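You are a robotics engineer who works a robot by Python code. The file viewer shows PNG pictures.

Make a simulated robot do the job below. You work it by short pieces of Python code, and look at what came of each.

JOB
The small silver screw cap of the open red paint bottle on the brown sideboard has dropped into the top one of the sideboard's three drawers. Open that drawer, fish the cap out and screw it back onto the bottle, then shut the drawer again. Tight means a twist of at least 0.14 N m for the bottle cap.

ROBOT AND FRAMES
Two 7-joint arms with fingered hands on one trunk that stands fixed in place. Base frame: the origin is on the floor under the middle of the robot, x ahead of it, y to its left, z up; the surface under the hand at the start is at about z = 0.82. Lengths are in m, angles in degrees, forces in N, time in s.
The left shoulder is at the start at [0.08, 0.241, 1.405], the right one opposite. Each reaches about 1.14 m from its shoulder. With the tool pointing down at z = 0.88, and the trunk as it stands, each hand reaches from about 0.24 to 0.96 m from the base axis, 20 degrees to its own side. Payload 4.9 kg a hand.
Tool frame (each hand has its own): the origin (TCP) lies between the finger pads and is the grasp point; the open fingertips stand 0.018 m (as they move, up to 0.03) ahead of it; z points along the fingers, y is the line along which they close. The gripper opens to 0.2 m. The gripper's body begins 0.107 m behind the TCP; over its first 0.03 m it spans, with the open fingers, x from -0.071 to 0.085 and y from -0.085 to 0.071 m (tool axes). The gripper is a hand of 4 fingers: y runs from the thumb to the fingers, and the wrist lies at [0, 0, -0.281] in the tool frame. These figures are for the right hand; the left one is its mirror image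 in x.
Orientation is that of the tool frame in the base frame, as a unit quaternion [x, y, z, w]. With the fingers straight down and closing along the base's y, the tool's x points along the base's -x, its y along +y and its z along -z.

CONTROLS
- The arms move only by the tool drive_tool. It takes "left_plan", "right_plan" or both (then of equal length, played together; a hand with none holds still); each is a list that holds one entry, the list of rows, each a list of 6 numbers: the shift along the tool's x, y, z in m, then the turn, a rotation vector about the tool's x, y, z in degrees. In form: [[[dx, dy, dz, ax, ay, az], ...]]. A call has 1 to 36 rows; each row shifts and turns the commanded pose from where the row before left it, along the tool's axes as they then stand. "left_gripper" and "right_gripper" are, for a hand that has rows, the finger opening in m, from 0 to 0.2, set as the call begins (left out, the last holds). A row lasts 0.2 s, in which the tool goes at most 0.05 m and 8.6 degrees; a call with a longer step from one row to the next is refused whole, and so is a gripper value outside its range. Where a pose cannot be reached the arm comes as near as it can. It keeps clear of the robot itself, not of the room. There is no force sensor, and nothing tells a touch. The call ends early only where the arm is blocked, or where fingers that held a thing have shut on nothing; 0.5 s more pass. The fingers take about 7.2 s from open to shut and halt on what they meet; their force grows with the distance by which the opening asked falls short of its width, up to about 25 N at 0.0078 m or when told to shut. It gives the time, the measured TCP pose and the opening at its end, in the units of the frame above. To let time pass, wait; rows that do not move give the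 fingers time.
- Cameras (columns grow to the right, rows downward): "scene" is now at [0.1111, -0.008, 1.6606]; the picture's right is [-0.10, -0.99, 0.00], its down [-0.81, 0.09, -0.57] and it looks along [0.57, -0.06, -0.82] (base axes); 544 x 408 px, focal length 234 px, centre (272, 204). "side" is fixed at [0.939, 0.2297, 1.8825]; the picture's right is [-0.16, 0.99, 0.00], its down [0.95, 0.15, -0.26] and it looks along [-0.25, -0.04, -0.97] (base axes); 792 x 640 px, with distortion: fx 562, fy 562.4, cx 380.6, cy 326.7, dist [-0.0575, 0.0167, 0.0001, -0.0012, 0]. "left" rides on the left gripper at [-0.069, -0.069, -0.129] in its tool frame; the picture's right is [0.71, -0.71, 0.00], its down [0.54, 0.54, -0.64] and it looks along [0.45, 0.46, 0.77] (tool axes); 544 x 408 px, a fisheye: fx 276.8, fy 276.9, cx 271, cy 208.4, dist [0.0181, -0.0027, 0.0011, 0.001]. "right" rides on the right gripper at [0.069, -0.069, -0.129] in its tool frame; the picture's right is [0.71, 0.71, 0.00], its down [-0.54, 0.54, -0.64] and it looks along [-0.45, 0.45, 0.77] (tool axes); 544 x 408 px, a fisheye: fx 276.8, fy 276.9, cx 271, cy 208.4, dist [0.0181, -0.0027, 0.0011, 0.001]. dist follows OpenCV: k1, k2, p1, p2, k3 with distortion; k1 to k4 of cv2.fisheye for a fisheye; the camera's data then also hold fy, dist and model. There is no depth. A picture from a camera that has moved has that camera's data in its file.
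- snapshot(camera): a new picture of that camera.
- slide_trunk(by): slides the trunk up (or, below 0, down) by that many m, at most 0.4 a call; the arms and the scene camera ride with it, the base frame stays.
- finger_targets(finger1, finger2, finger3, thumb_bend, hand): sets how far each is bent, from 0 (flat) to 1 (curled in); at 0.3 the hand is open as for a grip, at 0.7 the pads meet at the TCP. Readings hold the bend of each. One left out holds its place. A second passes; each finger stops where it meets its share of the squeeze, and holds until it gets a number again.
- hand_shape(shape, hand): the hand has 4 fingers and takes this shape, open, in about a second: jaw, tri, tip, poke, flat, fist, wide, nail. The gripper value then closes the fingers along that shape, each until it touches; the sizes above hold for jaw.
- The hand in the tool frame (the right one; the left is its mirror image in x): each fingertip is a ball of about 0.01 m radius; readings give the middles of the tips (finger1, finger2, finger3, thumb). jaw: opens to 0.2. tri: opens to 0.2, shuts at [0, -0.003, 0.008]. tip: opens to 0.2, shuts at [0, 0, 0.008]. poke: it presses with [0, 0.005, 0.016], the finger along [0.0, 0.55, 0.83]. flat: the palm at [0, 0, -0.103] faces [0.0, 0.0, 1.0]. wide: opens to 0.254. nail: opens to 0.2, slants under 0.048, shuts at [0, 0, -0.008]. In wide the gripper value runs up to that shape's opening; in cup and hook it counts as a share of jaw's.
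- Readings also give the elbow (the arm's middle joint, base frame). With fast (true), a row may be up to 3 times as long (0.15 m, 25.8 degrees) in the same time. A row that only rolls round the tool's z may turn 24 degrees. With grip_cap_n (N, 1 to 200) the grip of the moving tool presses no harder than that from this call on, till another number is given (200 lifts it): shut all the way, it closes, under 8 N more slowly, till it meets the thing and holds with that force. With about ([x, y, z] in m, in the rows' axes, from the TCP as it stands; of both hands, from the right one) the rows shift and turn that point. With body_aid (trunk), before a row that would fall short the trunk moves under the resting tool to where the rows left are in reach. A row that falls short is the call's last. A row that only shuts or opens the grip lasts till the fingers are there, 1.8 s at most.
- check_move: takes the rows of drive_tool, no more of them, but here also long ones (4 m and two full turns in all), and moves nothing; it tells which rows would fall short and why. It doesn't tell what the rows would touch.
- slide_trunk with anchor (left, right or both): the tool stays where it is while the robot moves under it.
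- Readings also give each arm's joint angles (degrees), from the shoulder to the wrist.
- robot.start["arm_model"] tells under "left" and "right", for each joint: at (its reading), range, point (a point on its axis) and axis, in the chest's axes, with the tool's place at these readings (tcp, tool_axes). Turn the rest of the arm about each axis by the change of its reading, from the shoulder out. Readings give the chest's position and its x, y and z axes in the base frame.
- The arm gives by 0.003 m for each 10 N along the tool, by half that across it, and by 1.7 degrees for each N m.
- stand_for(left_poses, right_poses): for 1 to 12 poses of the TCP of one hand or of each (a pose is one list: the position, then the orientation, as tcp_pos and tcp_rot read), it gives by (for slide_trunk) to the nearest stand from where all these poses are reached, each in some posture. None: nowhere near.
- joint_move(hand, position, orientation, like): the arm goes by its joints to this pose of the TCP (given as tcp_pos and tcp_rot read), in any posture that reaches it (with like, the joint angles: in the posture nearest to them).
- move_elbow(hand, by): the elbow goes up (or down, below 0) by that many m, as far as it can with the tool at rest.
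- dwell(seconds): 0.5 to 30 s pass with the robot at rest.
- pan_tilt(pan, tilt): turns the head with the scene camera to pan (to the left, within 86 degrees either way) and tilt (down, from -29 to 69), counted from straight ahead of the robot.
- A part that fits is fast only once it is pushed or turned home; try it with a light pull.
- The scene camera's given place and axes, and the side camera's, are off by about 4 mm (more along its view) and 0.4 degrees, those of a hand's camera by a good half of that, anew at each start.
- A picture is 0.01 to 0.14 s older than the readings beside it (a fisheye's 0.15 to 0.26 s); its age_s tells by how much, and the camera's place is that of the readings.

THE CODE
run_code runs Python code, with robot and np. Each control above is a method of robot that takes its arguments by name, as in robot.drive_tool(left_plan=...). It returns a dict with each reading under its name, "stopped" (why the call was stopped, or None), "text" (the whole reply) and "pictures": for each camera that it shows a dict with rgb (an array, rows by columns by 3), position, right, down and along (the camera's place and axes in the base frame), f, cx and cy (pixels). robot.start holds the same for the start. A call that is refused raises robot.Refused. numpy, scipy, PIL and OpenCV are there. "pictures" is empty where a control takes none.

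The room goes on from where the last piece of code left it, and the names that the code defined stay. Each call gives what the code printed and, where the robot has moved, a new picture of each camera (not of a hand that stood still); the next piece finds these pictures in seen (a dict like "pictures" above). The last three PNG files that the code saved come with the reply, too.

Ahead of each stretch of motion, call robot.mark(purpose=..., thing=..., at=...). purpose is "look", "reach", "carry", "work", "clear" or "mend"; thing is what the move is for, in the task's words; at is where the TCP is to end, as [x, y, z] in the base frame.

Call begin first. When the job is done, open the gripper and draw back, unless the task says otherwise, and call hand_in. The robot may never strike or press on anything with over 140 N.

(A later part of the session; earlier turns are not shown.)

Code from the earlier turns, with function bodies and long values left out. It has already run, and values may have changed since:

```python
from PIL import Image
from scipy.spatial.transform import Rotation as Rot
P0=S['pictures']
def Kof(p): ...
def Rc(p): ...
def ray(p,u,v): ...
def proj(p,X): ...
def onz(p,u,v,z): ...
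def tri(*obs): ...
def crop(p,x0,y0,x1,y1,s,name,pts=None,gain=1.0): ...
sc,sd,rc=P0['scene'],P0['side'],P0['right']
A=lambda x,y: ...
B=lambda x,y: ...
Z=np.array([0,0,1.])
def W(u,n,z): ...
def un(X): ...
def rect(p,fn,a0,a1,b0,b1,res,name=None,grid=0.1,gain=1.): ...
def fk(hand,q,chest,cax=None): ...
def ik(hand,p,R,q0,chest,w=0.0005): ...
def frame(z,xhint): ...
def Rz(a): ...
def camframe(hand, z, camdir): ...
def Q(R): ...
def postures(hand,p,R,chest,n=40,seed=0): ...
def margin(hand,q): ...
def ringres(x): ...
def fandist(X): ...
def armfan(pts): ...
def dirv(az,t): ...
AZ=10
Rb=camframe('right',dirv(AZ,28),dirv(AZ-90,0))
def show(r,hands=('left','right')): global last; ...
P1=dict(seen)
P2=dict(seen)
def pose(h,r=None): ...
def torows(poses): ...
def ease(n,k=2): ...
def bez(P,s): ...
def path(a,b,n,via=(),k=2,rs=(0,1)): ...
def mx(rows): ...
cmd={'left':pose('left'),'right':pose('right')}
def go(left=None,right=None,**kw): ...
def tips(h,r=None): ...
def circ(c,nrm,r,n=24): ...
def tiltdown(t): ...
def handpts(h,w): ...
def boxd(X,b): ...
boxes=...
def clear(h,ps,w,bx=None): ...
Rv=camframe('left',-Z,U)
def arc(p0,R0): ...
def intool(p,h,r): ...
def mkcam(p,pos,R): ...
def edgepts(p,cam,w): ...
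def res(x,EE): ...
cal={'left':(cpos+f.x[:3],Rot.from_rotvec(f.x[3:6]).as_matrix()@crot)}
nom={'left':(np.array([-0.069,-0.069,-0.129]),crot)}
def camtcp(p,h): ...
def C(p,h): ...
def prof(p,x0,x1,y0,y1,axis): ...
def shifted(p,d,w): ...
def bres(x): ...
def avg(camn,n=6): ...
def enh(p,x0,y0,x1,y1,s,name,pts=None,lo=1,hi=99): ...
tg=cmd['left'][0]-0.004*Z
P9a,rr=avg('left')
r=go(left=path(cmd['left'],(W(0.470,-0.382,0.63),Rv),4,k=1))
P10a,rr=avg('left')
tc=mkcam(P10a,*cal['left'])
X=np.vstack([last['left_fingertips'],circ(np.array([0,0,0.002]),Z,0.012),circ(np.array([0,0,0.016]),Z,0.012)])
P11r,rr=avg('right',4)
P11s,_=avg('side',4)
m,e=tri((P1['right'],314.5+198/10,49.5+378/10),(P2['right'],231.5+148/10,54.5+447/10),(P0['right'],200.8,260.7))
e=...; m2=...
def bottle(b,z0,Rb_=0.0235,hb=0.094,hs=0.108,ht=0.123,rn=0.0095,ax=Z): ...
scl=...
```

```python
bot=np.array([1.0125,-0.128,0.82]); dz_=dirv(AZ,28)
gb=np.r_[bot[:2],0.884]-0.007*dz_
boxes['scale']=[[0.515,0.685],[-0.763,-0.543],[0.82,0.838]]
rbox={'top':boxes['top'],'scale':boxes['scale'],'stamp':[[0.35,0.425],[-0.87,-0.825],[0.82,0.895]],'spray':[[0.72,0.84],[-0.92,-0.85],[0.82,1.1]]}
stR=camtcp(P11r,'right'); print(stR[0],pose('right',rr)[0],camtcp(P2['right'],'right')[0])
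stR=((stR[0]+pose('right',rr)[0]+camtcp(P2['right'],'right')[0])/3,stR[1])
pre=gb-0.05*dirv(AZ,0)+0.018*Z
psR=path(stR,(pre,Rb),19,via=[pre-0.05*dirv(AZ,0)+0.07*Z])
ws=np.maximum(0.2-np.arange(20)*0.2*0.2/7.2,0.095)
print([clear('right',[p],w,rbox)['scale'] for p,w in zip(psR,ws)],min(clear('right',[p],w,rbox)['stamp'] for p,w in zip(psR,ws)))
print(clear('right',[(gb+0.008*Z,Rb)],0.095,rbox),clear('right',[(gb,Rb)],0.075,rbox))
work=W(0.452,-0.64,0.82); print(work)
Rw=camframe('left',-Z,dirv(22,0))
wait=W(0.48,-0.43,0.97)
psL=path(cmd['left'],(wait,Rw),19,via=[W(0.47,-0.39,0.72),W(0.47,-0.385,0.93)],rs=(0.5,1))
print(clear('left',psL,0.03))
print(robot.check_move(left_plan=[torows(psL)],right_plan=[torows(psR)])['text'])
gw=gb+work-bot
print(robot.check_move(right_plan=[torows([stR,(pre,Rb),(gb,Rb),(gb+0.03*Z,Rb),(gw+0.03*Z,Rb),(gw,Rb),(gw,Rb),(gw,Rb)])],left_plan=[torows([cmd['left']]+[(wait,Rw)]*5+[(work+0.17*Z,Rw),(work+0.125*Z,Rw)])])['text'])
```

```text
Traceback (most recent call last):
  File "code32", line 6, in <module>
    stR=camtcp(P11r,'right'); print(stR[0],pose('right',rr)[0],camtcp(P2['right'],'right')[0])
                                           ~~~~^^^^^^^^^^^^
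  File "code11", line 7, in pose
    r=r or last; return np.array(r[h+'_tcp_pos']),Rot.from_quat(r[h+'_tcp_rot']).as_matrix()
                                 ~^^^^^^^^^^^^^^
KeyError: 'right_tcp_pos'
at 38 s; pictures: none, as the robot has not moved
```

```python
stR=camtcp(P11r,'right'); print(stR[0],pose('right')[0],camtcp(P2['right'],'right')[0])
stR=((stR[0]+pose('right')[0]+camtcp(P2['right'],'right')[0])/3,stR[1]); print(Rot.from_matrix(stR[1]@Rb.T).as_rotvec(degrees=True))
pre=gb-0.05*dirv(AZ,0)+0.018*Z
psR=path(stR,(pre,Rb),19,via=[pre-0.05*dirv(AZ,0)+0.07*Z])
ws=np.maximum(0.2-np.arange(20)*0.2*0.2/7.2,0.095)
print([clear('right',[p],w,rbox)['scale'] for p,w in zip(psR,ws)],min(clear('right',[p],w,rbox)['stamp'] for p,w in zip(psR,ws)))
print(clear('right',[(gb+0.008*Z,Rb)],0.095,rbox),clear('right',[(gb,Rb)],0.075,rbox))
work=W(0.452,-0.64,0.82); print(work)
Rw=camframe('left',-Z,dirv(22,0))
wait=W(0.48,-0.43,0.97)
psL=path(cmd['left'],(wait,Rw),19,via=[W(0.47,-0.39,0.72),W(0.47,-0.385,0.93)],rs=(0.5,1))
print(clear('left',psL,0.03))
print(robot.check_move(left_plan=[torows(psL)],right_plan=[torows(psR)])['text'])
gw=gb+work-bot
print(robot.check_move(right_plan=[torows([stR,(pre,Rb),(gb,Rb),(gb+0.03*Z,Rb),(gw+0.03*Z,Rb),(gw,Rb),(gw,Rb),(gw,Rb)])],left_plan=[torows([cmd['left']]+[(wait,Rw)]*5+[(work+0.17*Z,Rw),(work+0.125*Z,Rw)])])['text'])
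```

```text
[ 0.846  -0.1583  1.0005] [ 0.8446 -0.1568  0.999 ] [ 0.8457 -0.1563  1.0001]
[0.3331 0.0955 0.2417]
[0.0798, 0.0804, 0.0798, 0.0781, 0.0761, 0.0738, 0.0712, 0.0683, 0.0651, 0.0615, 0.0577, 0.0535, 0.049, 0.0442, 0.0391, 0.0337, 0.028, 0.0219, 0.0183, 0.0171] 0.0546
{'top': 0.0251, 'scale': 0.0071, 'stamp': 0.0572, 'spray': 0.0749} {'top': 0.0234, 'scale': 0.0062, 'stamp': 0.0505, 'spray': 0.0766}
[ 0.7722 -0.1329  0.82  ]
{'panel': 0.027, 'inner': 0.0261, 'top': 0.0439, 'scale': 0.0935, 'sideR': 0.084}
every row is in reach
left fingertips at the last pose, as now bent (base frame): [[0.649, 0.053, 0.964], [0.628, 0.041, 0.964], [0.634, 0.018, 0.965], [0.663, 0.027, 0.963]]
right fingertips at the last pose, as now bent (base frame): [[0.941, -0.22, 0.834], [0.915, -0.068, 0.833], [0.986, -0.054, 0.97], [1.013, -0.207, 0.971]]
every row is in reach
left fingertips at the last pose, as now bent (base frame): [[0.778, -0.115, 0.94], [0.757, -0.127, 0.94], [0.763, -0.15, 0.941], [0.791, -0.142, 0.939]]
right fingertips at the last pose, as now bent (base frame): [[0.75, -0.216, 0.815], [0.724, -0.063, 0.815], [0.795, -0.049, 0.952], [0.822, -0.203, 0.953]]
at 38 s; pictures: scene, side
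```

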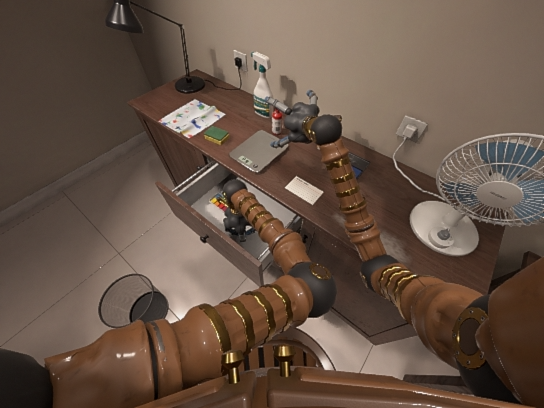

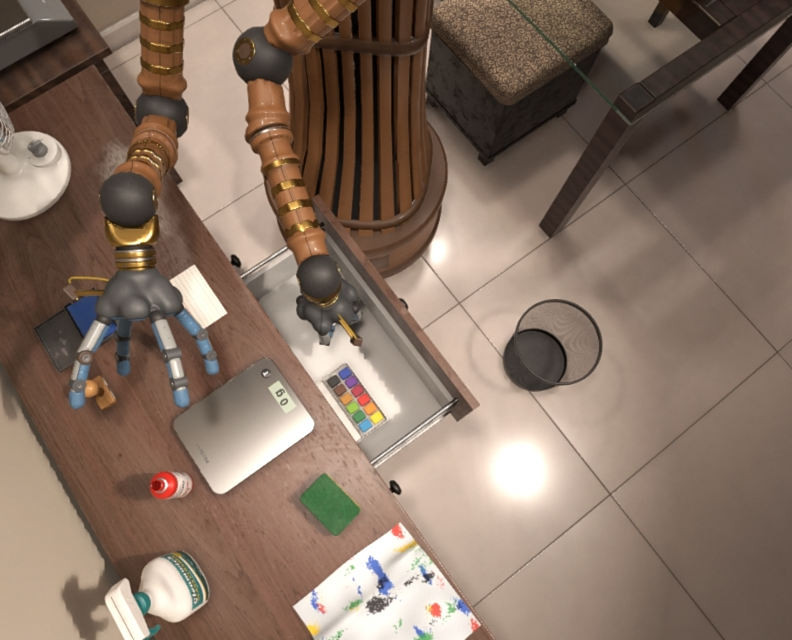

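```python
robot.mark(purpose='carry',thing='silver screw cap (the right hand reaches for the red paint bottle meanwhile)',at=wait.tolist())
r=go(left=psL,right=psR,right_gripper=0.096)
P12r,_=avg('right',4); P12s,_=avg('side',3); r12=last
print(camtcp(P12r,'right')[0]-pre)
def bottle(b,z0,Rb_=0.0228,hb=0.097,hs=0.107,ht=0.122,rn=0.0095,ax=Z):
    b=np.r_[b[:2],z0]; return np.vstack([circ(b,ax,Rb_),circ(b+hb*ax,ax,Rb_),circ(b+hs*ax,ax,rn,16),circ(b+ht*ax,ax,rn,16)])
scl=np.array([W(u,-0.762,0.837) for u in np.arange(0.53,0.68,0.01)]+[W(0.515,n,0.837) for n in np.arange(-0.75,-0.55,0.01)])
X=np.vstack([bottle(bot,0.82),scl,tips('right')])
crop(P12r,170,70,420,270,5,'a.png',pts=proj(P12r,X))
crop(P12s,110,370,260,520,7,'b.png',pts=proj(P12s,X))
```

```text
left (19, np.float64(0.0246), np.float64(2.71))
right (19, np.float64(0.0098), np.float64(0.02))
t 42.4 stopped None
left [0.6418 0.0354 0.9689] un [ 0.4789 -0.4288  0.9689] z [ 0.0056  0.0061 -1.    ] w 0.0278 
   q [-69.5, 79.2, 83.5, 104.5, -81.0, -98.4, 123.5] elbow [0.2708, -0.1574, 1.1958]
right [ 0.9569 -0.138   0.9064] un [ 0.579  -0.7742  0.9064] z [ 0.8695  0.1519 -0.4699] w 0.0963 
   q [23.0, 32.8, -41.7, 89.0, 7.9, -52.3, -119.4] elbow [0.3387, -0.3214, 0.9146]
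left err [-0.0017  0.     -0.0011] [ 0.3484 -0.3188  0.2531] tips [[-0.0188, -0.0008, 0.006], [0.0008, 0.015, 0.0068], [0.0191, -0.0008, 0.0045], [0.0001, -0.0237, 0.0076]]
right err [-0.0003 -0.0002  0.0011] [ 0.0369  0.0361 -0.1109] tips [[0.0576, -0.0001, 0.0087], [0.0004, 0.0572, 0.008], [-0.0571, -0.0001, 0.0078], [-0.0005, -0.0586, 0.0079]]
[-0.0018 -0.0008  0.0028]
at 42 s; pictures: scene, right, left, side, a.png, b.png
```

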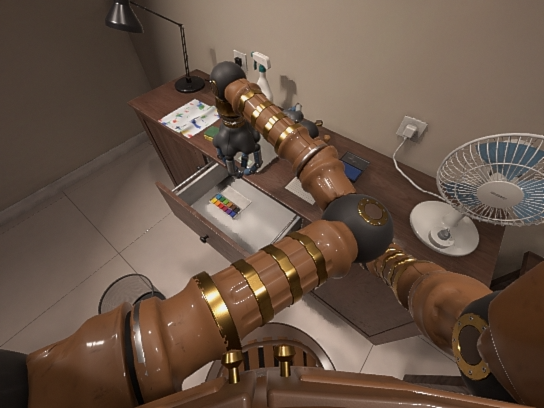

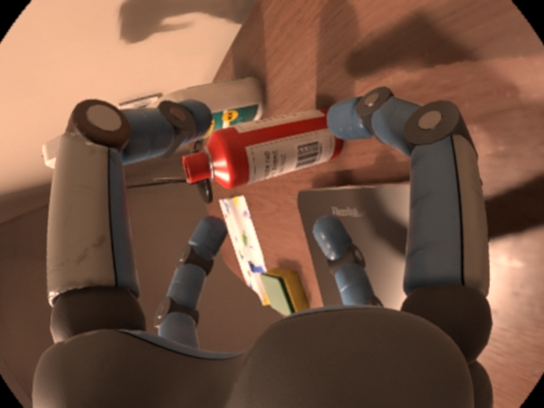

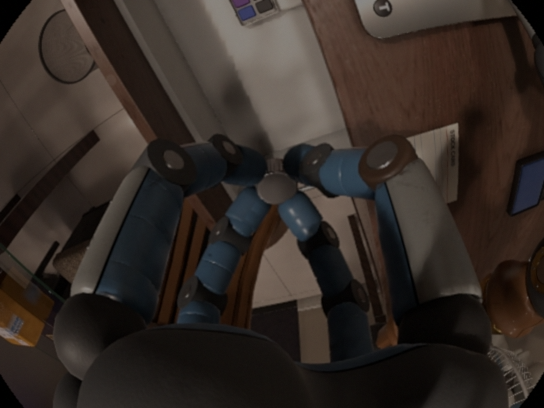

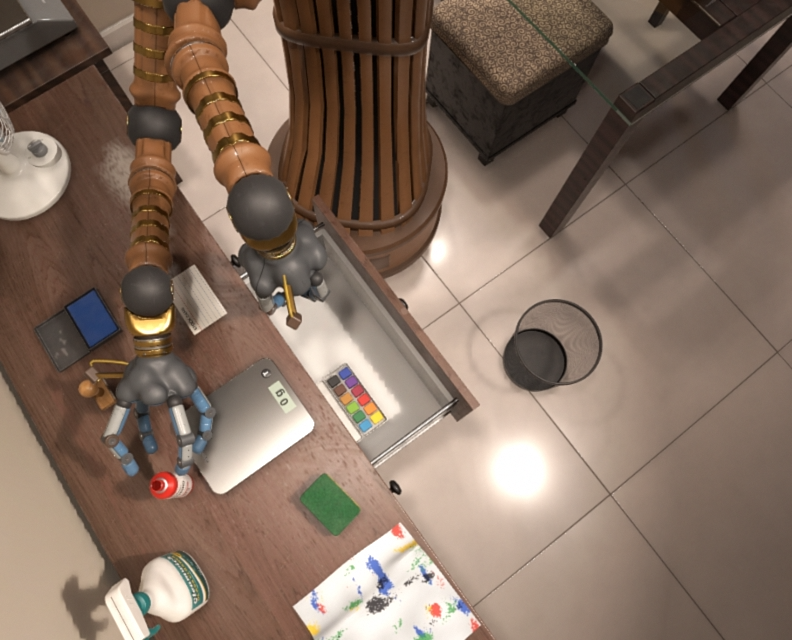

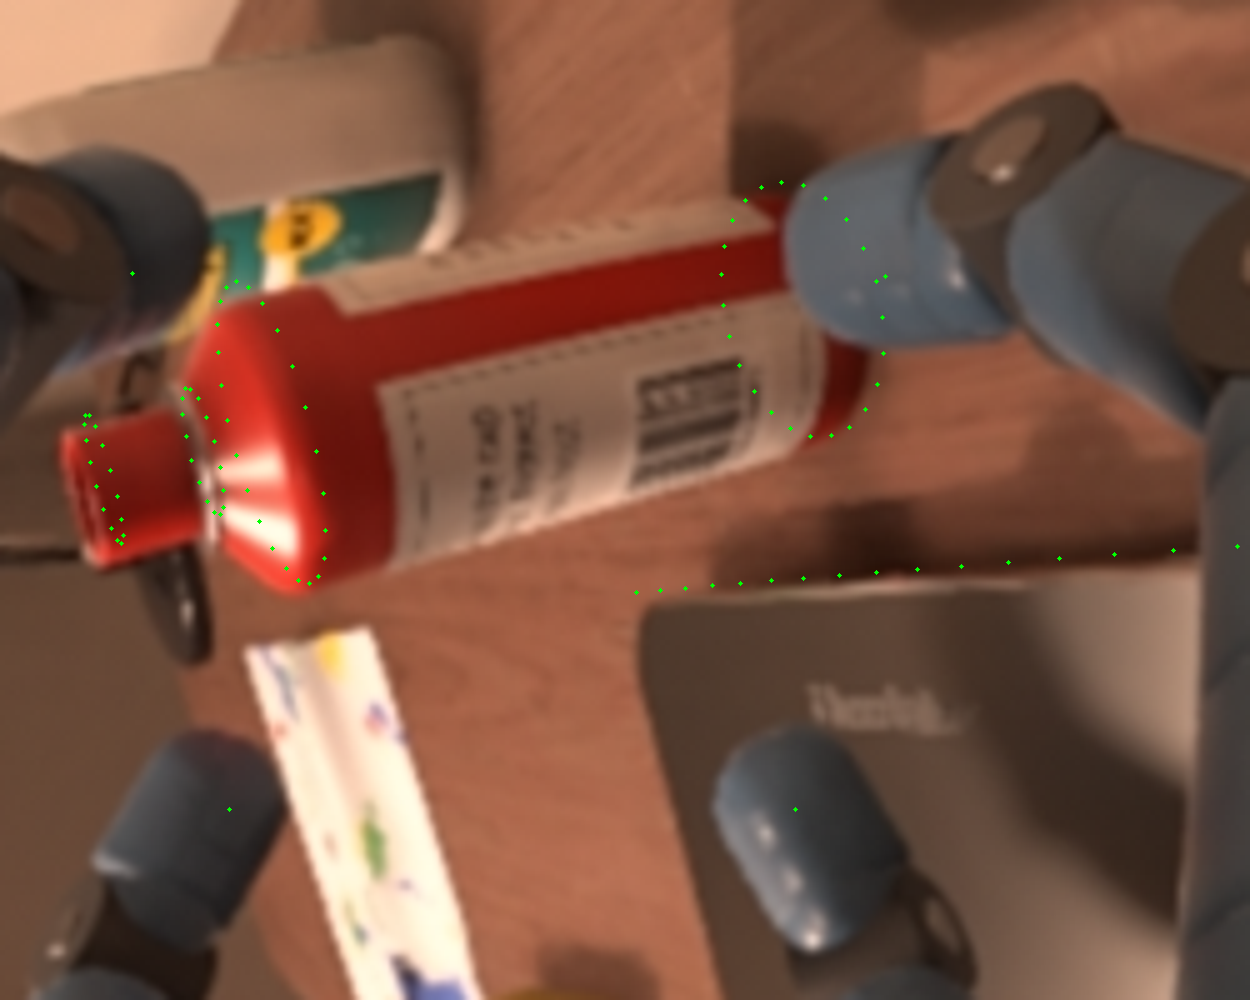

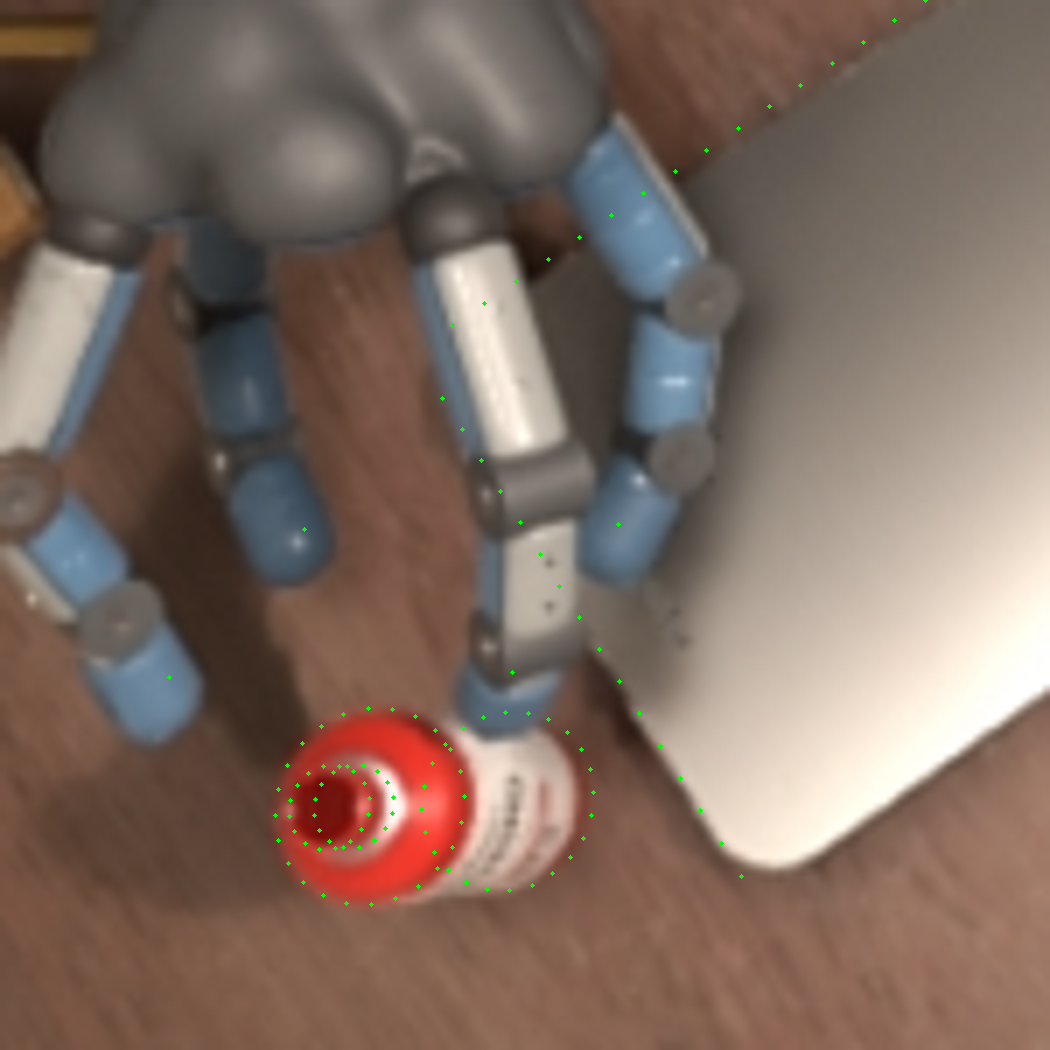

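```python
bot=np.array([1.009,-0.125,0.82]); gb=np.r_[bot[:2],0.883]-0.0065*dz_
robot.mark(purpose='reach',thing='red paint bottle',at=gb.tolist())
r=go(right=path(cmd['right'],(gb+0.006*Z,Rb),6,k=1))
r=go(right=path(cmd['right'],(gb,Rb),3,k=1),right_gripper=0.078)
P13r,_=avg('right',4); P13s,_=avg('side',3); r13=last
X=np.vstack([bottle(bot,0.821),tips('right')])
crop(P13r,130,80,400,290,4,'a.png',pts=proj(P13r,X))
crop(P13s,110,400,240,520,8,'b.png')
```

```text
right (6, np.float64(0.0099), np.float64(0.0))
t 44.0 stopped None
right [ 1.0022 -0.1267  0.8918] un [ 0.6191 -0.7983  0.8918] z [ 0.8704  0.1495 -0.469 ] w 0.0963 
   q [18.7, 38.3, -41.0, 77.8, 8.5, -46.6, -117.2] elbow [0.3719, -0.311, 0.9451]
right err [-0.0011 -0.0007 -0.0003] [ 0.0061 -0.027  -0.2544] tips [[0.0576, -0.0001, 0.0087], [0.0004, 0.0572, 0.008], [-0.0571, -0.0001, 0.0078], [-0.0005, -0.0586, 0.0079]]
right (3, np.float64(0.003), np.float64(0.0))
t 45.1 stopped None
right [ 1.0031 -0.1263  0.8873] un [ 0.62   -0.7986  0.8873] z [ 0.8695  0.1519 -0.4699] w 0.0781 
   q [18.8, 38.0, -41.0, 77.5, 8.4, -46.0, -117.2] elbow [0.3729, -0.3123, 0.9421]
right err [-0.0002 -0.0003  0.0012] [ 0.0369  0.0361 -0.1109] tips [[0.0462, 0.0002, 0.007], [0.0, 0.0463, 0.0072], [-0.0466, -0.0002, 0.007], [-0.0004, -0.0463, 0.0084]]
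at 45 s; pictures: scene, right, side, a.png, b.png
```

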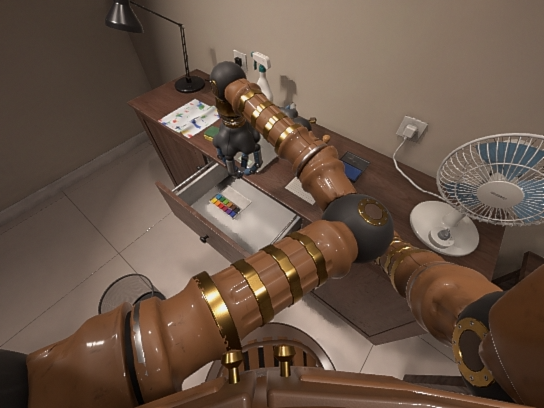

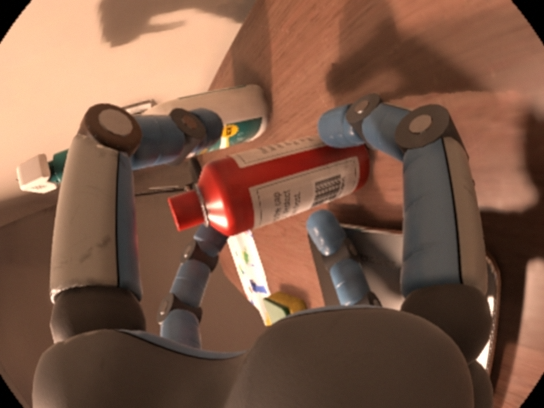

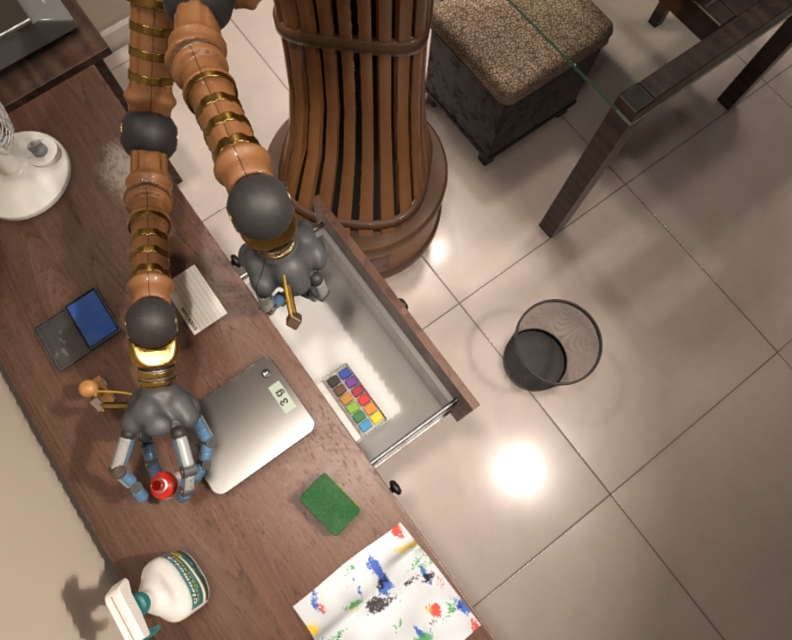

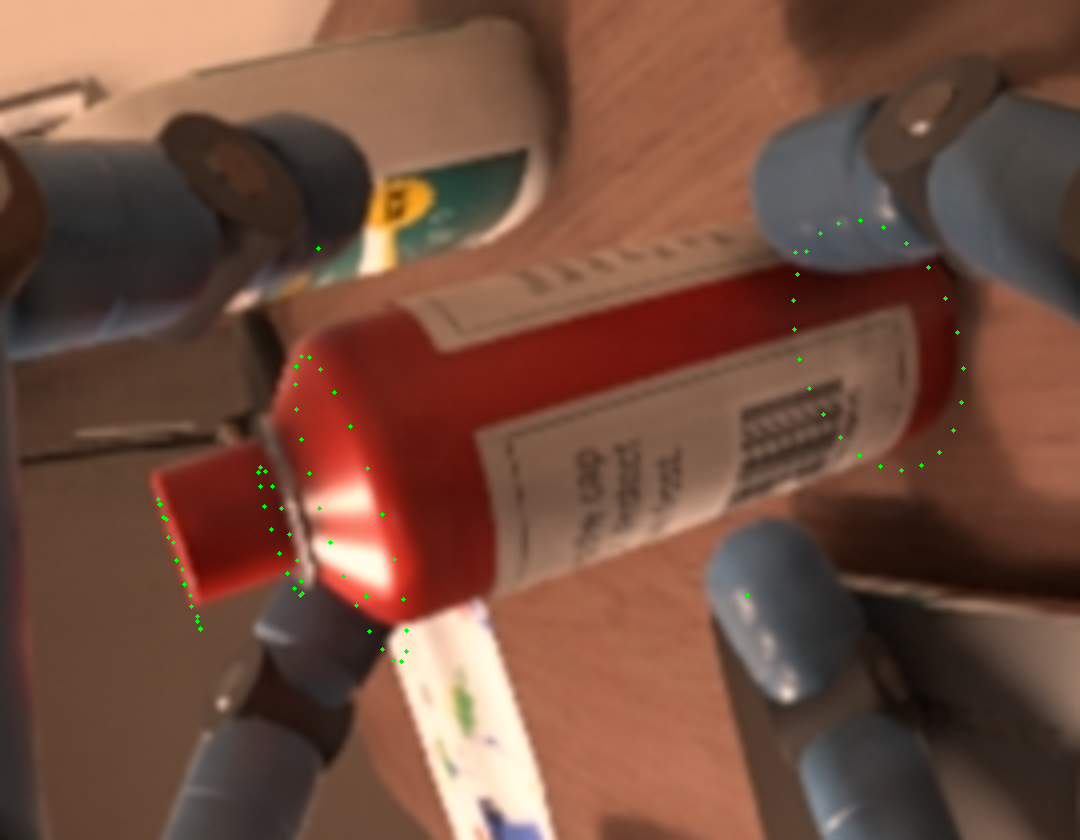

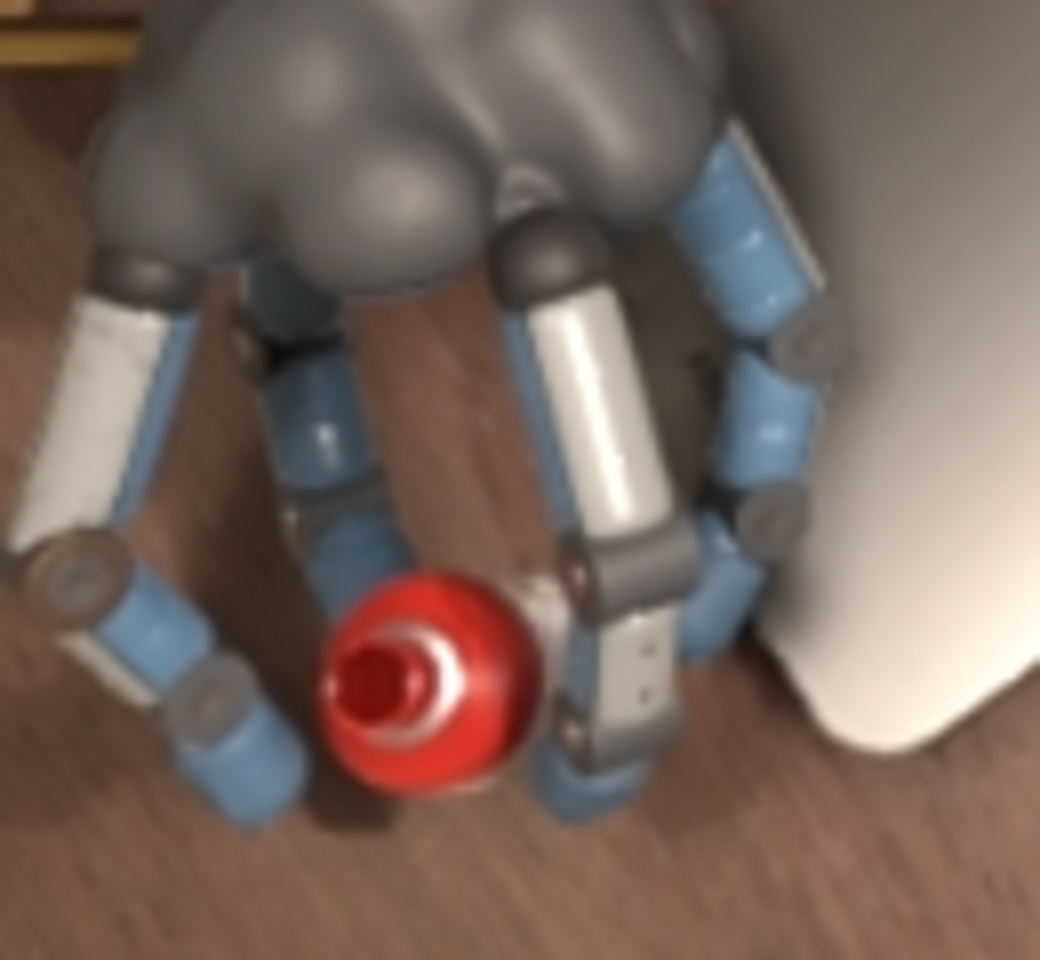

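```python
P14r,rr=avg('right',3); P14s,_=avg('side',3); print(rr['text'],P14r['age_s'],P13r['age_s'])
print(camtcp(P14r,'right')[0]-gb,camtcp(P13r,'right')[0]-gb)
a=np.hstack([np.rot90(q['rgb'][375:420,262:307],1) for q in (P12s,P13s,P14s)]).astype(np.uint8)
Image.fromarray(a).resize((a.shape[1]*8,a.shape[0]*8),Image.BICUBIC).save('c.png')
tcR=mkcam(P14r,*nom['right'])
crop(P14r,130,80,400,290,4,'a.png',pts=proj(tcR,last['right_fingertips']))
enh(P14r,290,190,440,330,7,'b.png')
```

```text
taken 0.172 0.172
[-0.0005 -0.002   0.0001] [-0.0005 -0.002   0.0001]
at 45 s; pictures: c.png, a.png, b.png
```

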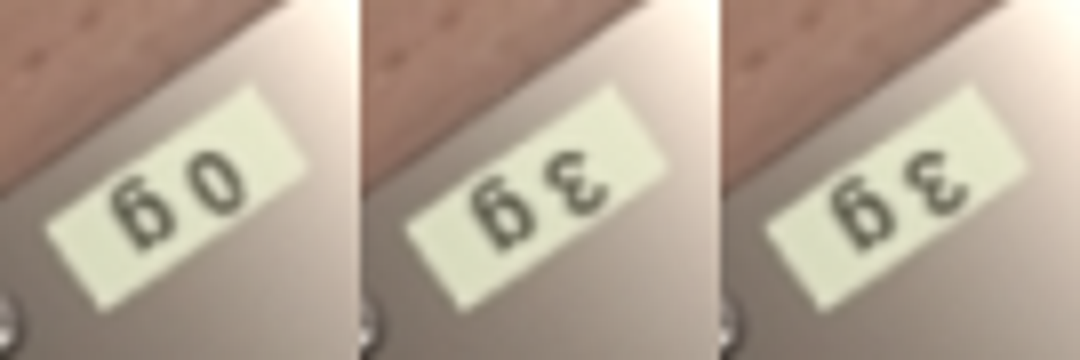

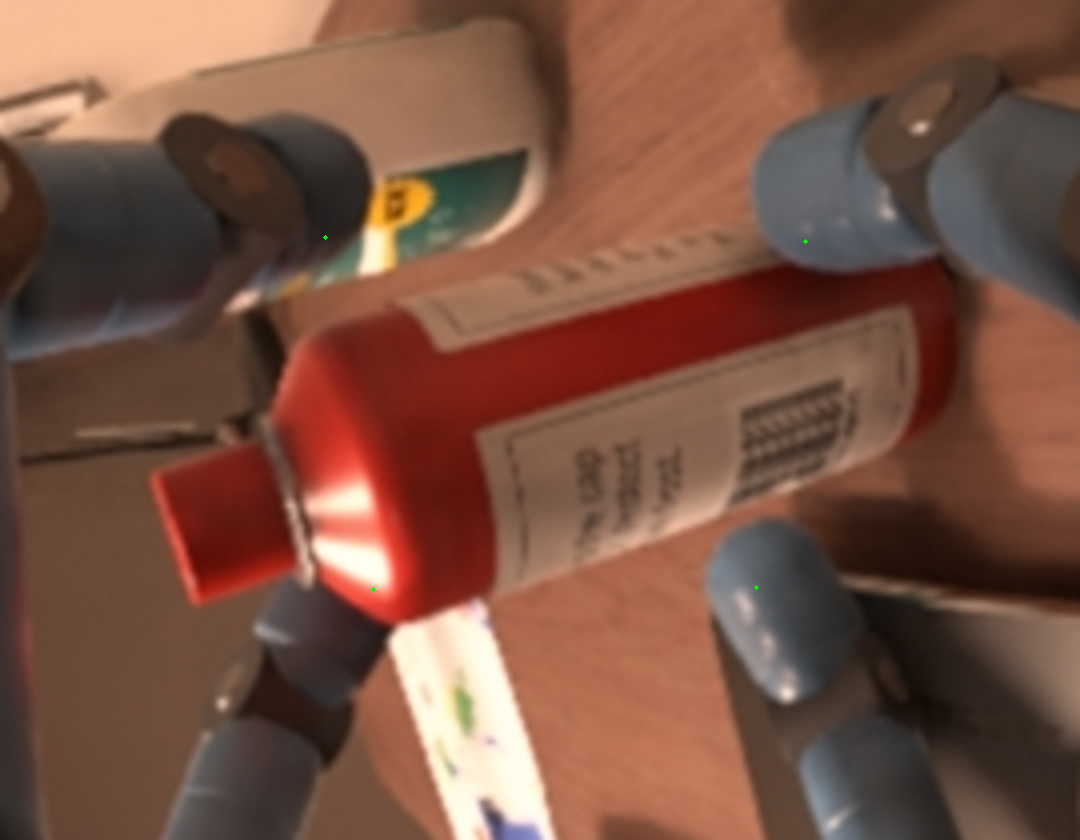

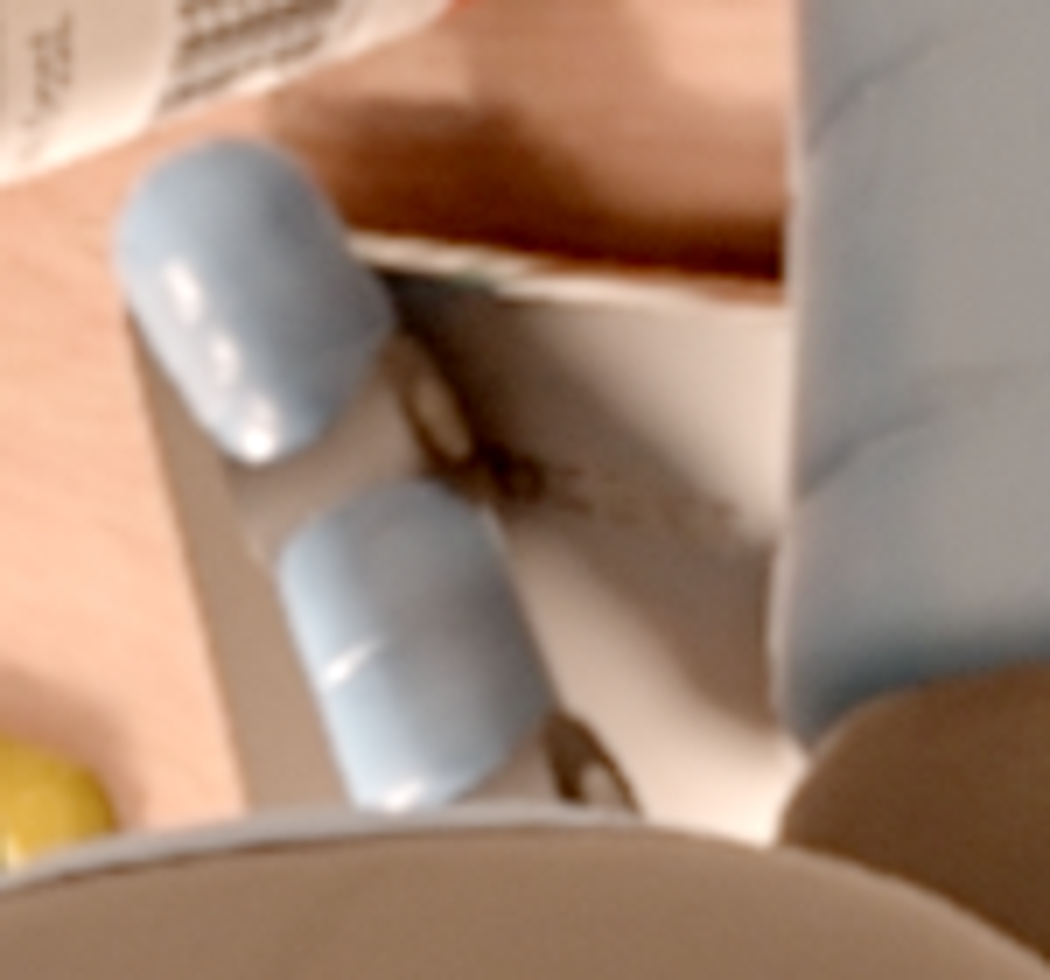

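```python
gb=gb+0.0015*Z+0.0015*dirv(AZ+90,0)
r=go(right=[cmd['right'],(gb,Rb),(gb,Rb)],right_gripper=0.0,grip_cap_n=18)
P15r,_=avg('right',3); P15s,_=avg('side',3); r15=last
tcR=mkcam(P15r,*nom['right'])
crop(P15r,130,80,400,290,4,'a.png',pts=np.vstack([proj(tcR,last['right_fingertips']),proj(P15r,bottle(bot,0.821))]))
crop(P15s,110,400,240,520,8,'b.png')
```

```text
right (2, np.float64(0.0021), np.float64(0.0))
t 46.0 stopped None
right [ 1.003  -0.1255  0.8885] un [ 0.6205 -0.798   0.8885] z [ 0.8704  0.1495 -0.469 ] w 0.0576 
   q [18.6, 38.1, -41.0, 77.5, 8.2, -46.2, -117.0] elbow [0.3751, -0.3123, 0.9422]
right err [-0.0001 -0.001   0.0009] [ 0.0061 -0.027  -0.2544] tips [[0.041, 0.0004, 0.008], [0.0005, 0.0388, 0.0081], [-0.0378, -0.0003, 0.0079], [0.0007, -0.0386, 0.0081]]
at 46 s; pictures: scene, right, side, a.png, b.png
```

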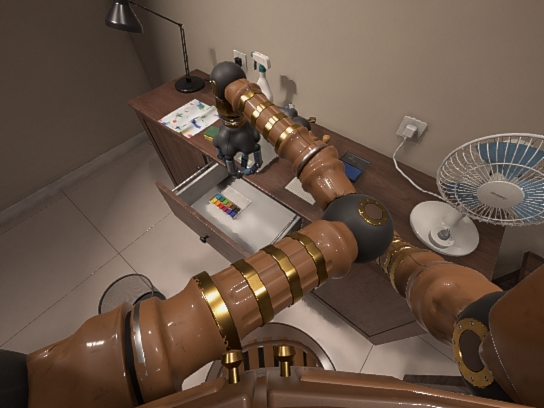

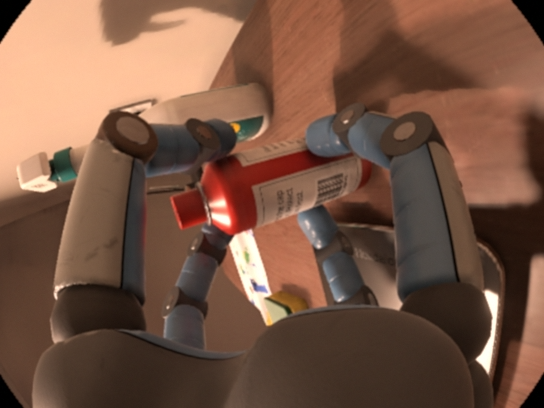

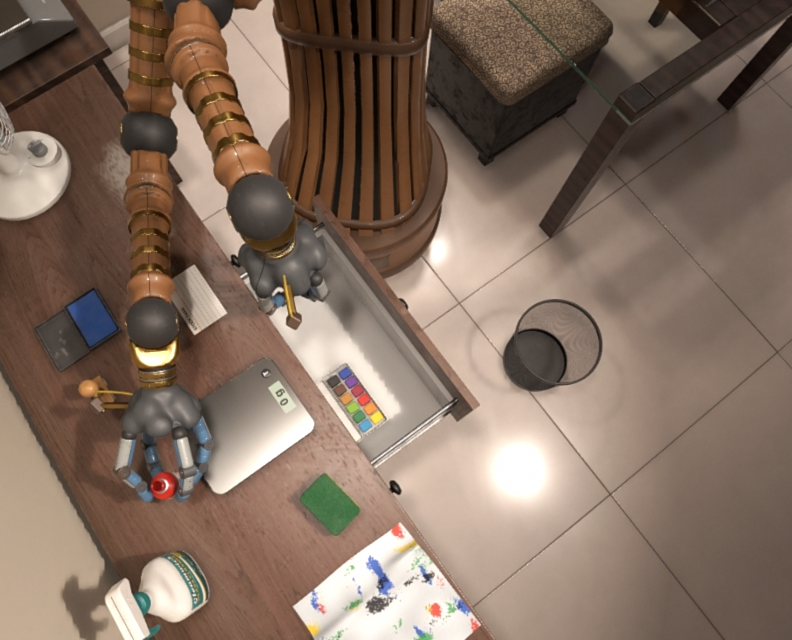

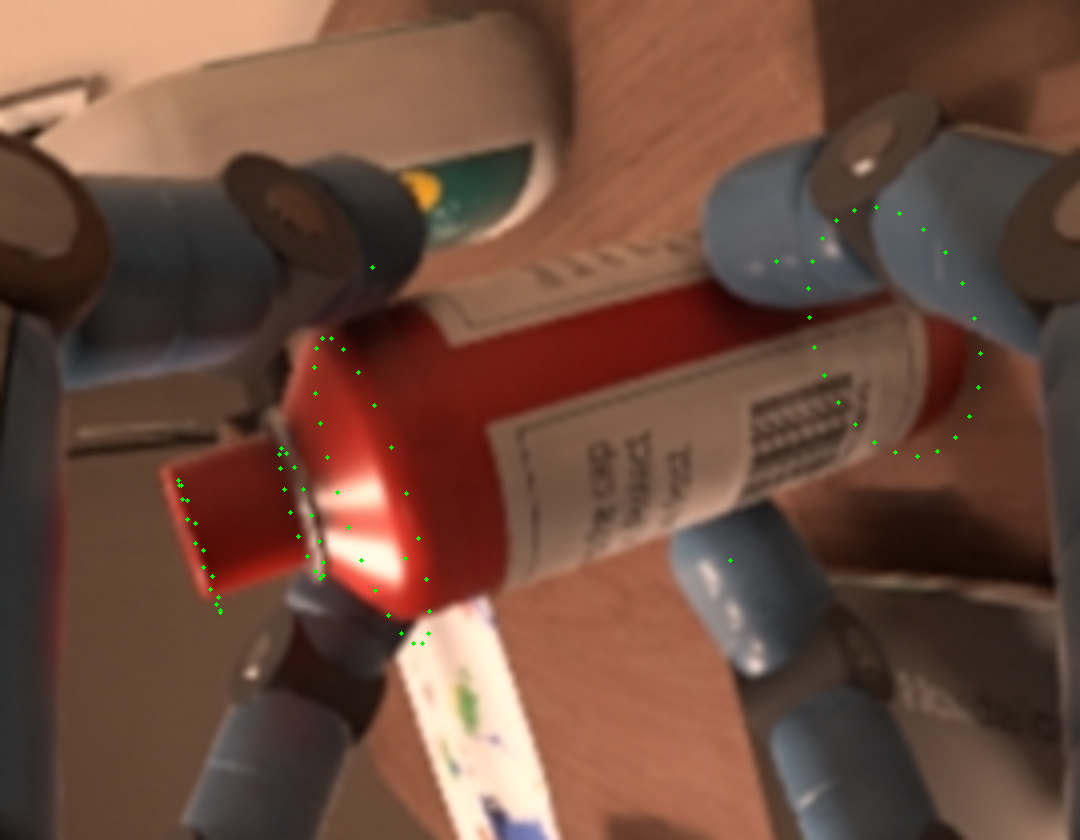

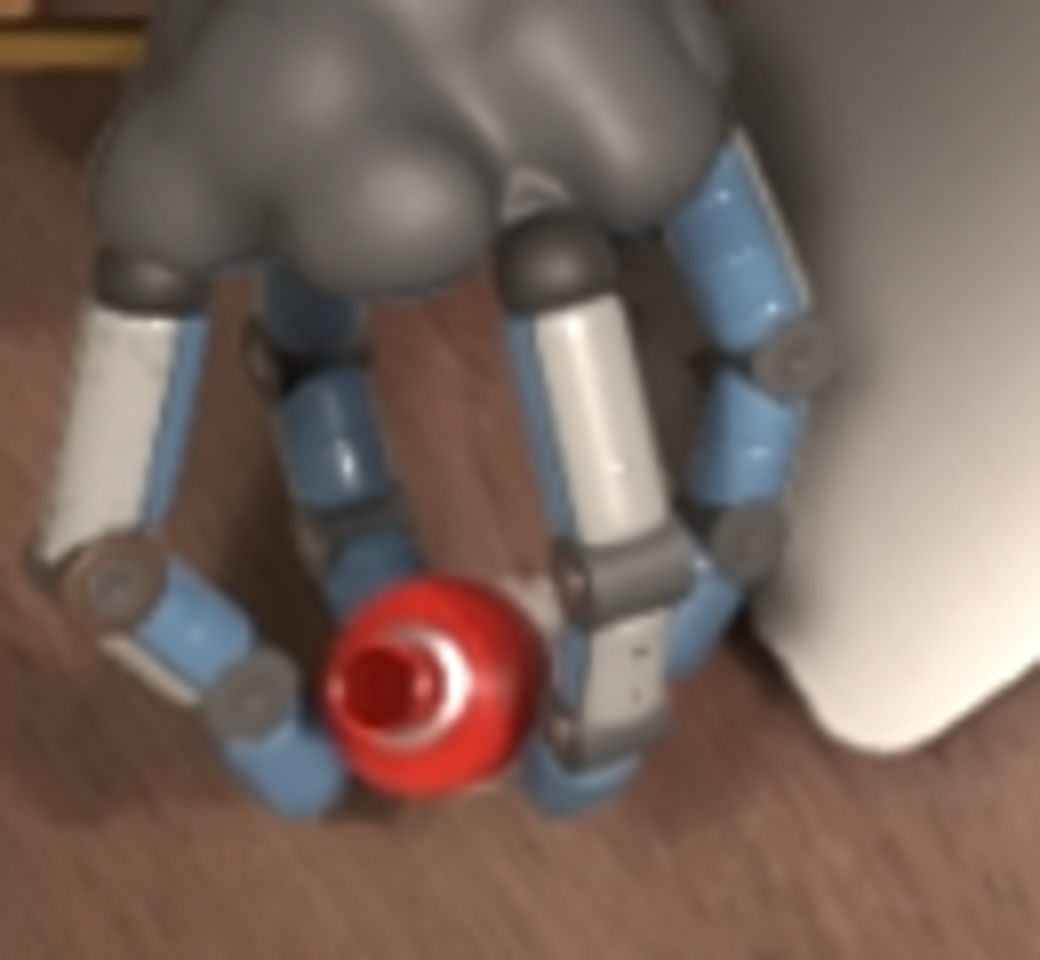

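```python
gw=gb+work-bot
robot.mark(purpose='carry',thing='red paint bottle',at=gw.tolist())
ps=path(cmd['right'],(gb+0.028*Z-0.004*dirv(AZ,0),Rb),4,k=1)
r=go(right=[cmd['right']]*2+ps)
P16r,_=avg('right',3); P16s,_=avg('side',3); r16=last
bot_t=[(bottle(bot,0.821)-camtcp(P15r,'right')[0])@camtcp(P15r,'right')[1]][0]
tcR=mkcam(P16r,*nom['right'])
crop(P16r,130,80,400,290,4,'a.png',pts=proj(tcR,np.vstack([last['right_fingertips'],bot_t])))
crop(P16s,100,400,230,520,8,'b.png')
```

```text
right (6, np.float64(0.0094), np.float64(0.0))
t 47.7 stopped None
right [ 0.998  -0.1266  0.9154] un [ 0.6162 -0.7952  0.9154] z [ 0.8695  0.1519 -0.4699] w 0.046 
   q [19.2, 38.7, -41.0, 80.8, 8.9, -49.7, -117.2] elbow [0.377, -0.3137, 0.946]
right err [-0.0011 -0.0014 -0.0002] [ 0.0369  0.0361 -0.1109] tips [[0.0363, -0.0038, 0.0069], [-0.0048, 0.0289, 0.0056], [-0.02, -0.0012, 0.0014], [0.0004, -0.0232, 0.0039]]
at 48 s; pictures: scene, right, side, a.png, b.png
```

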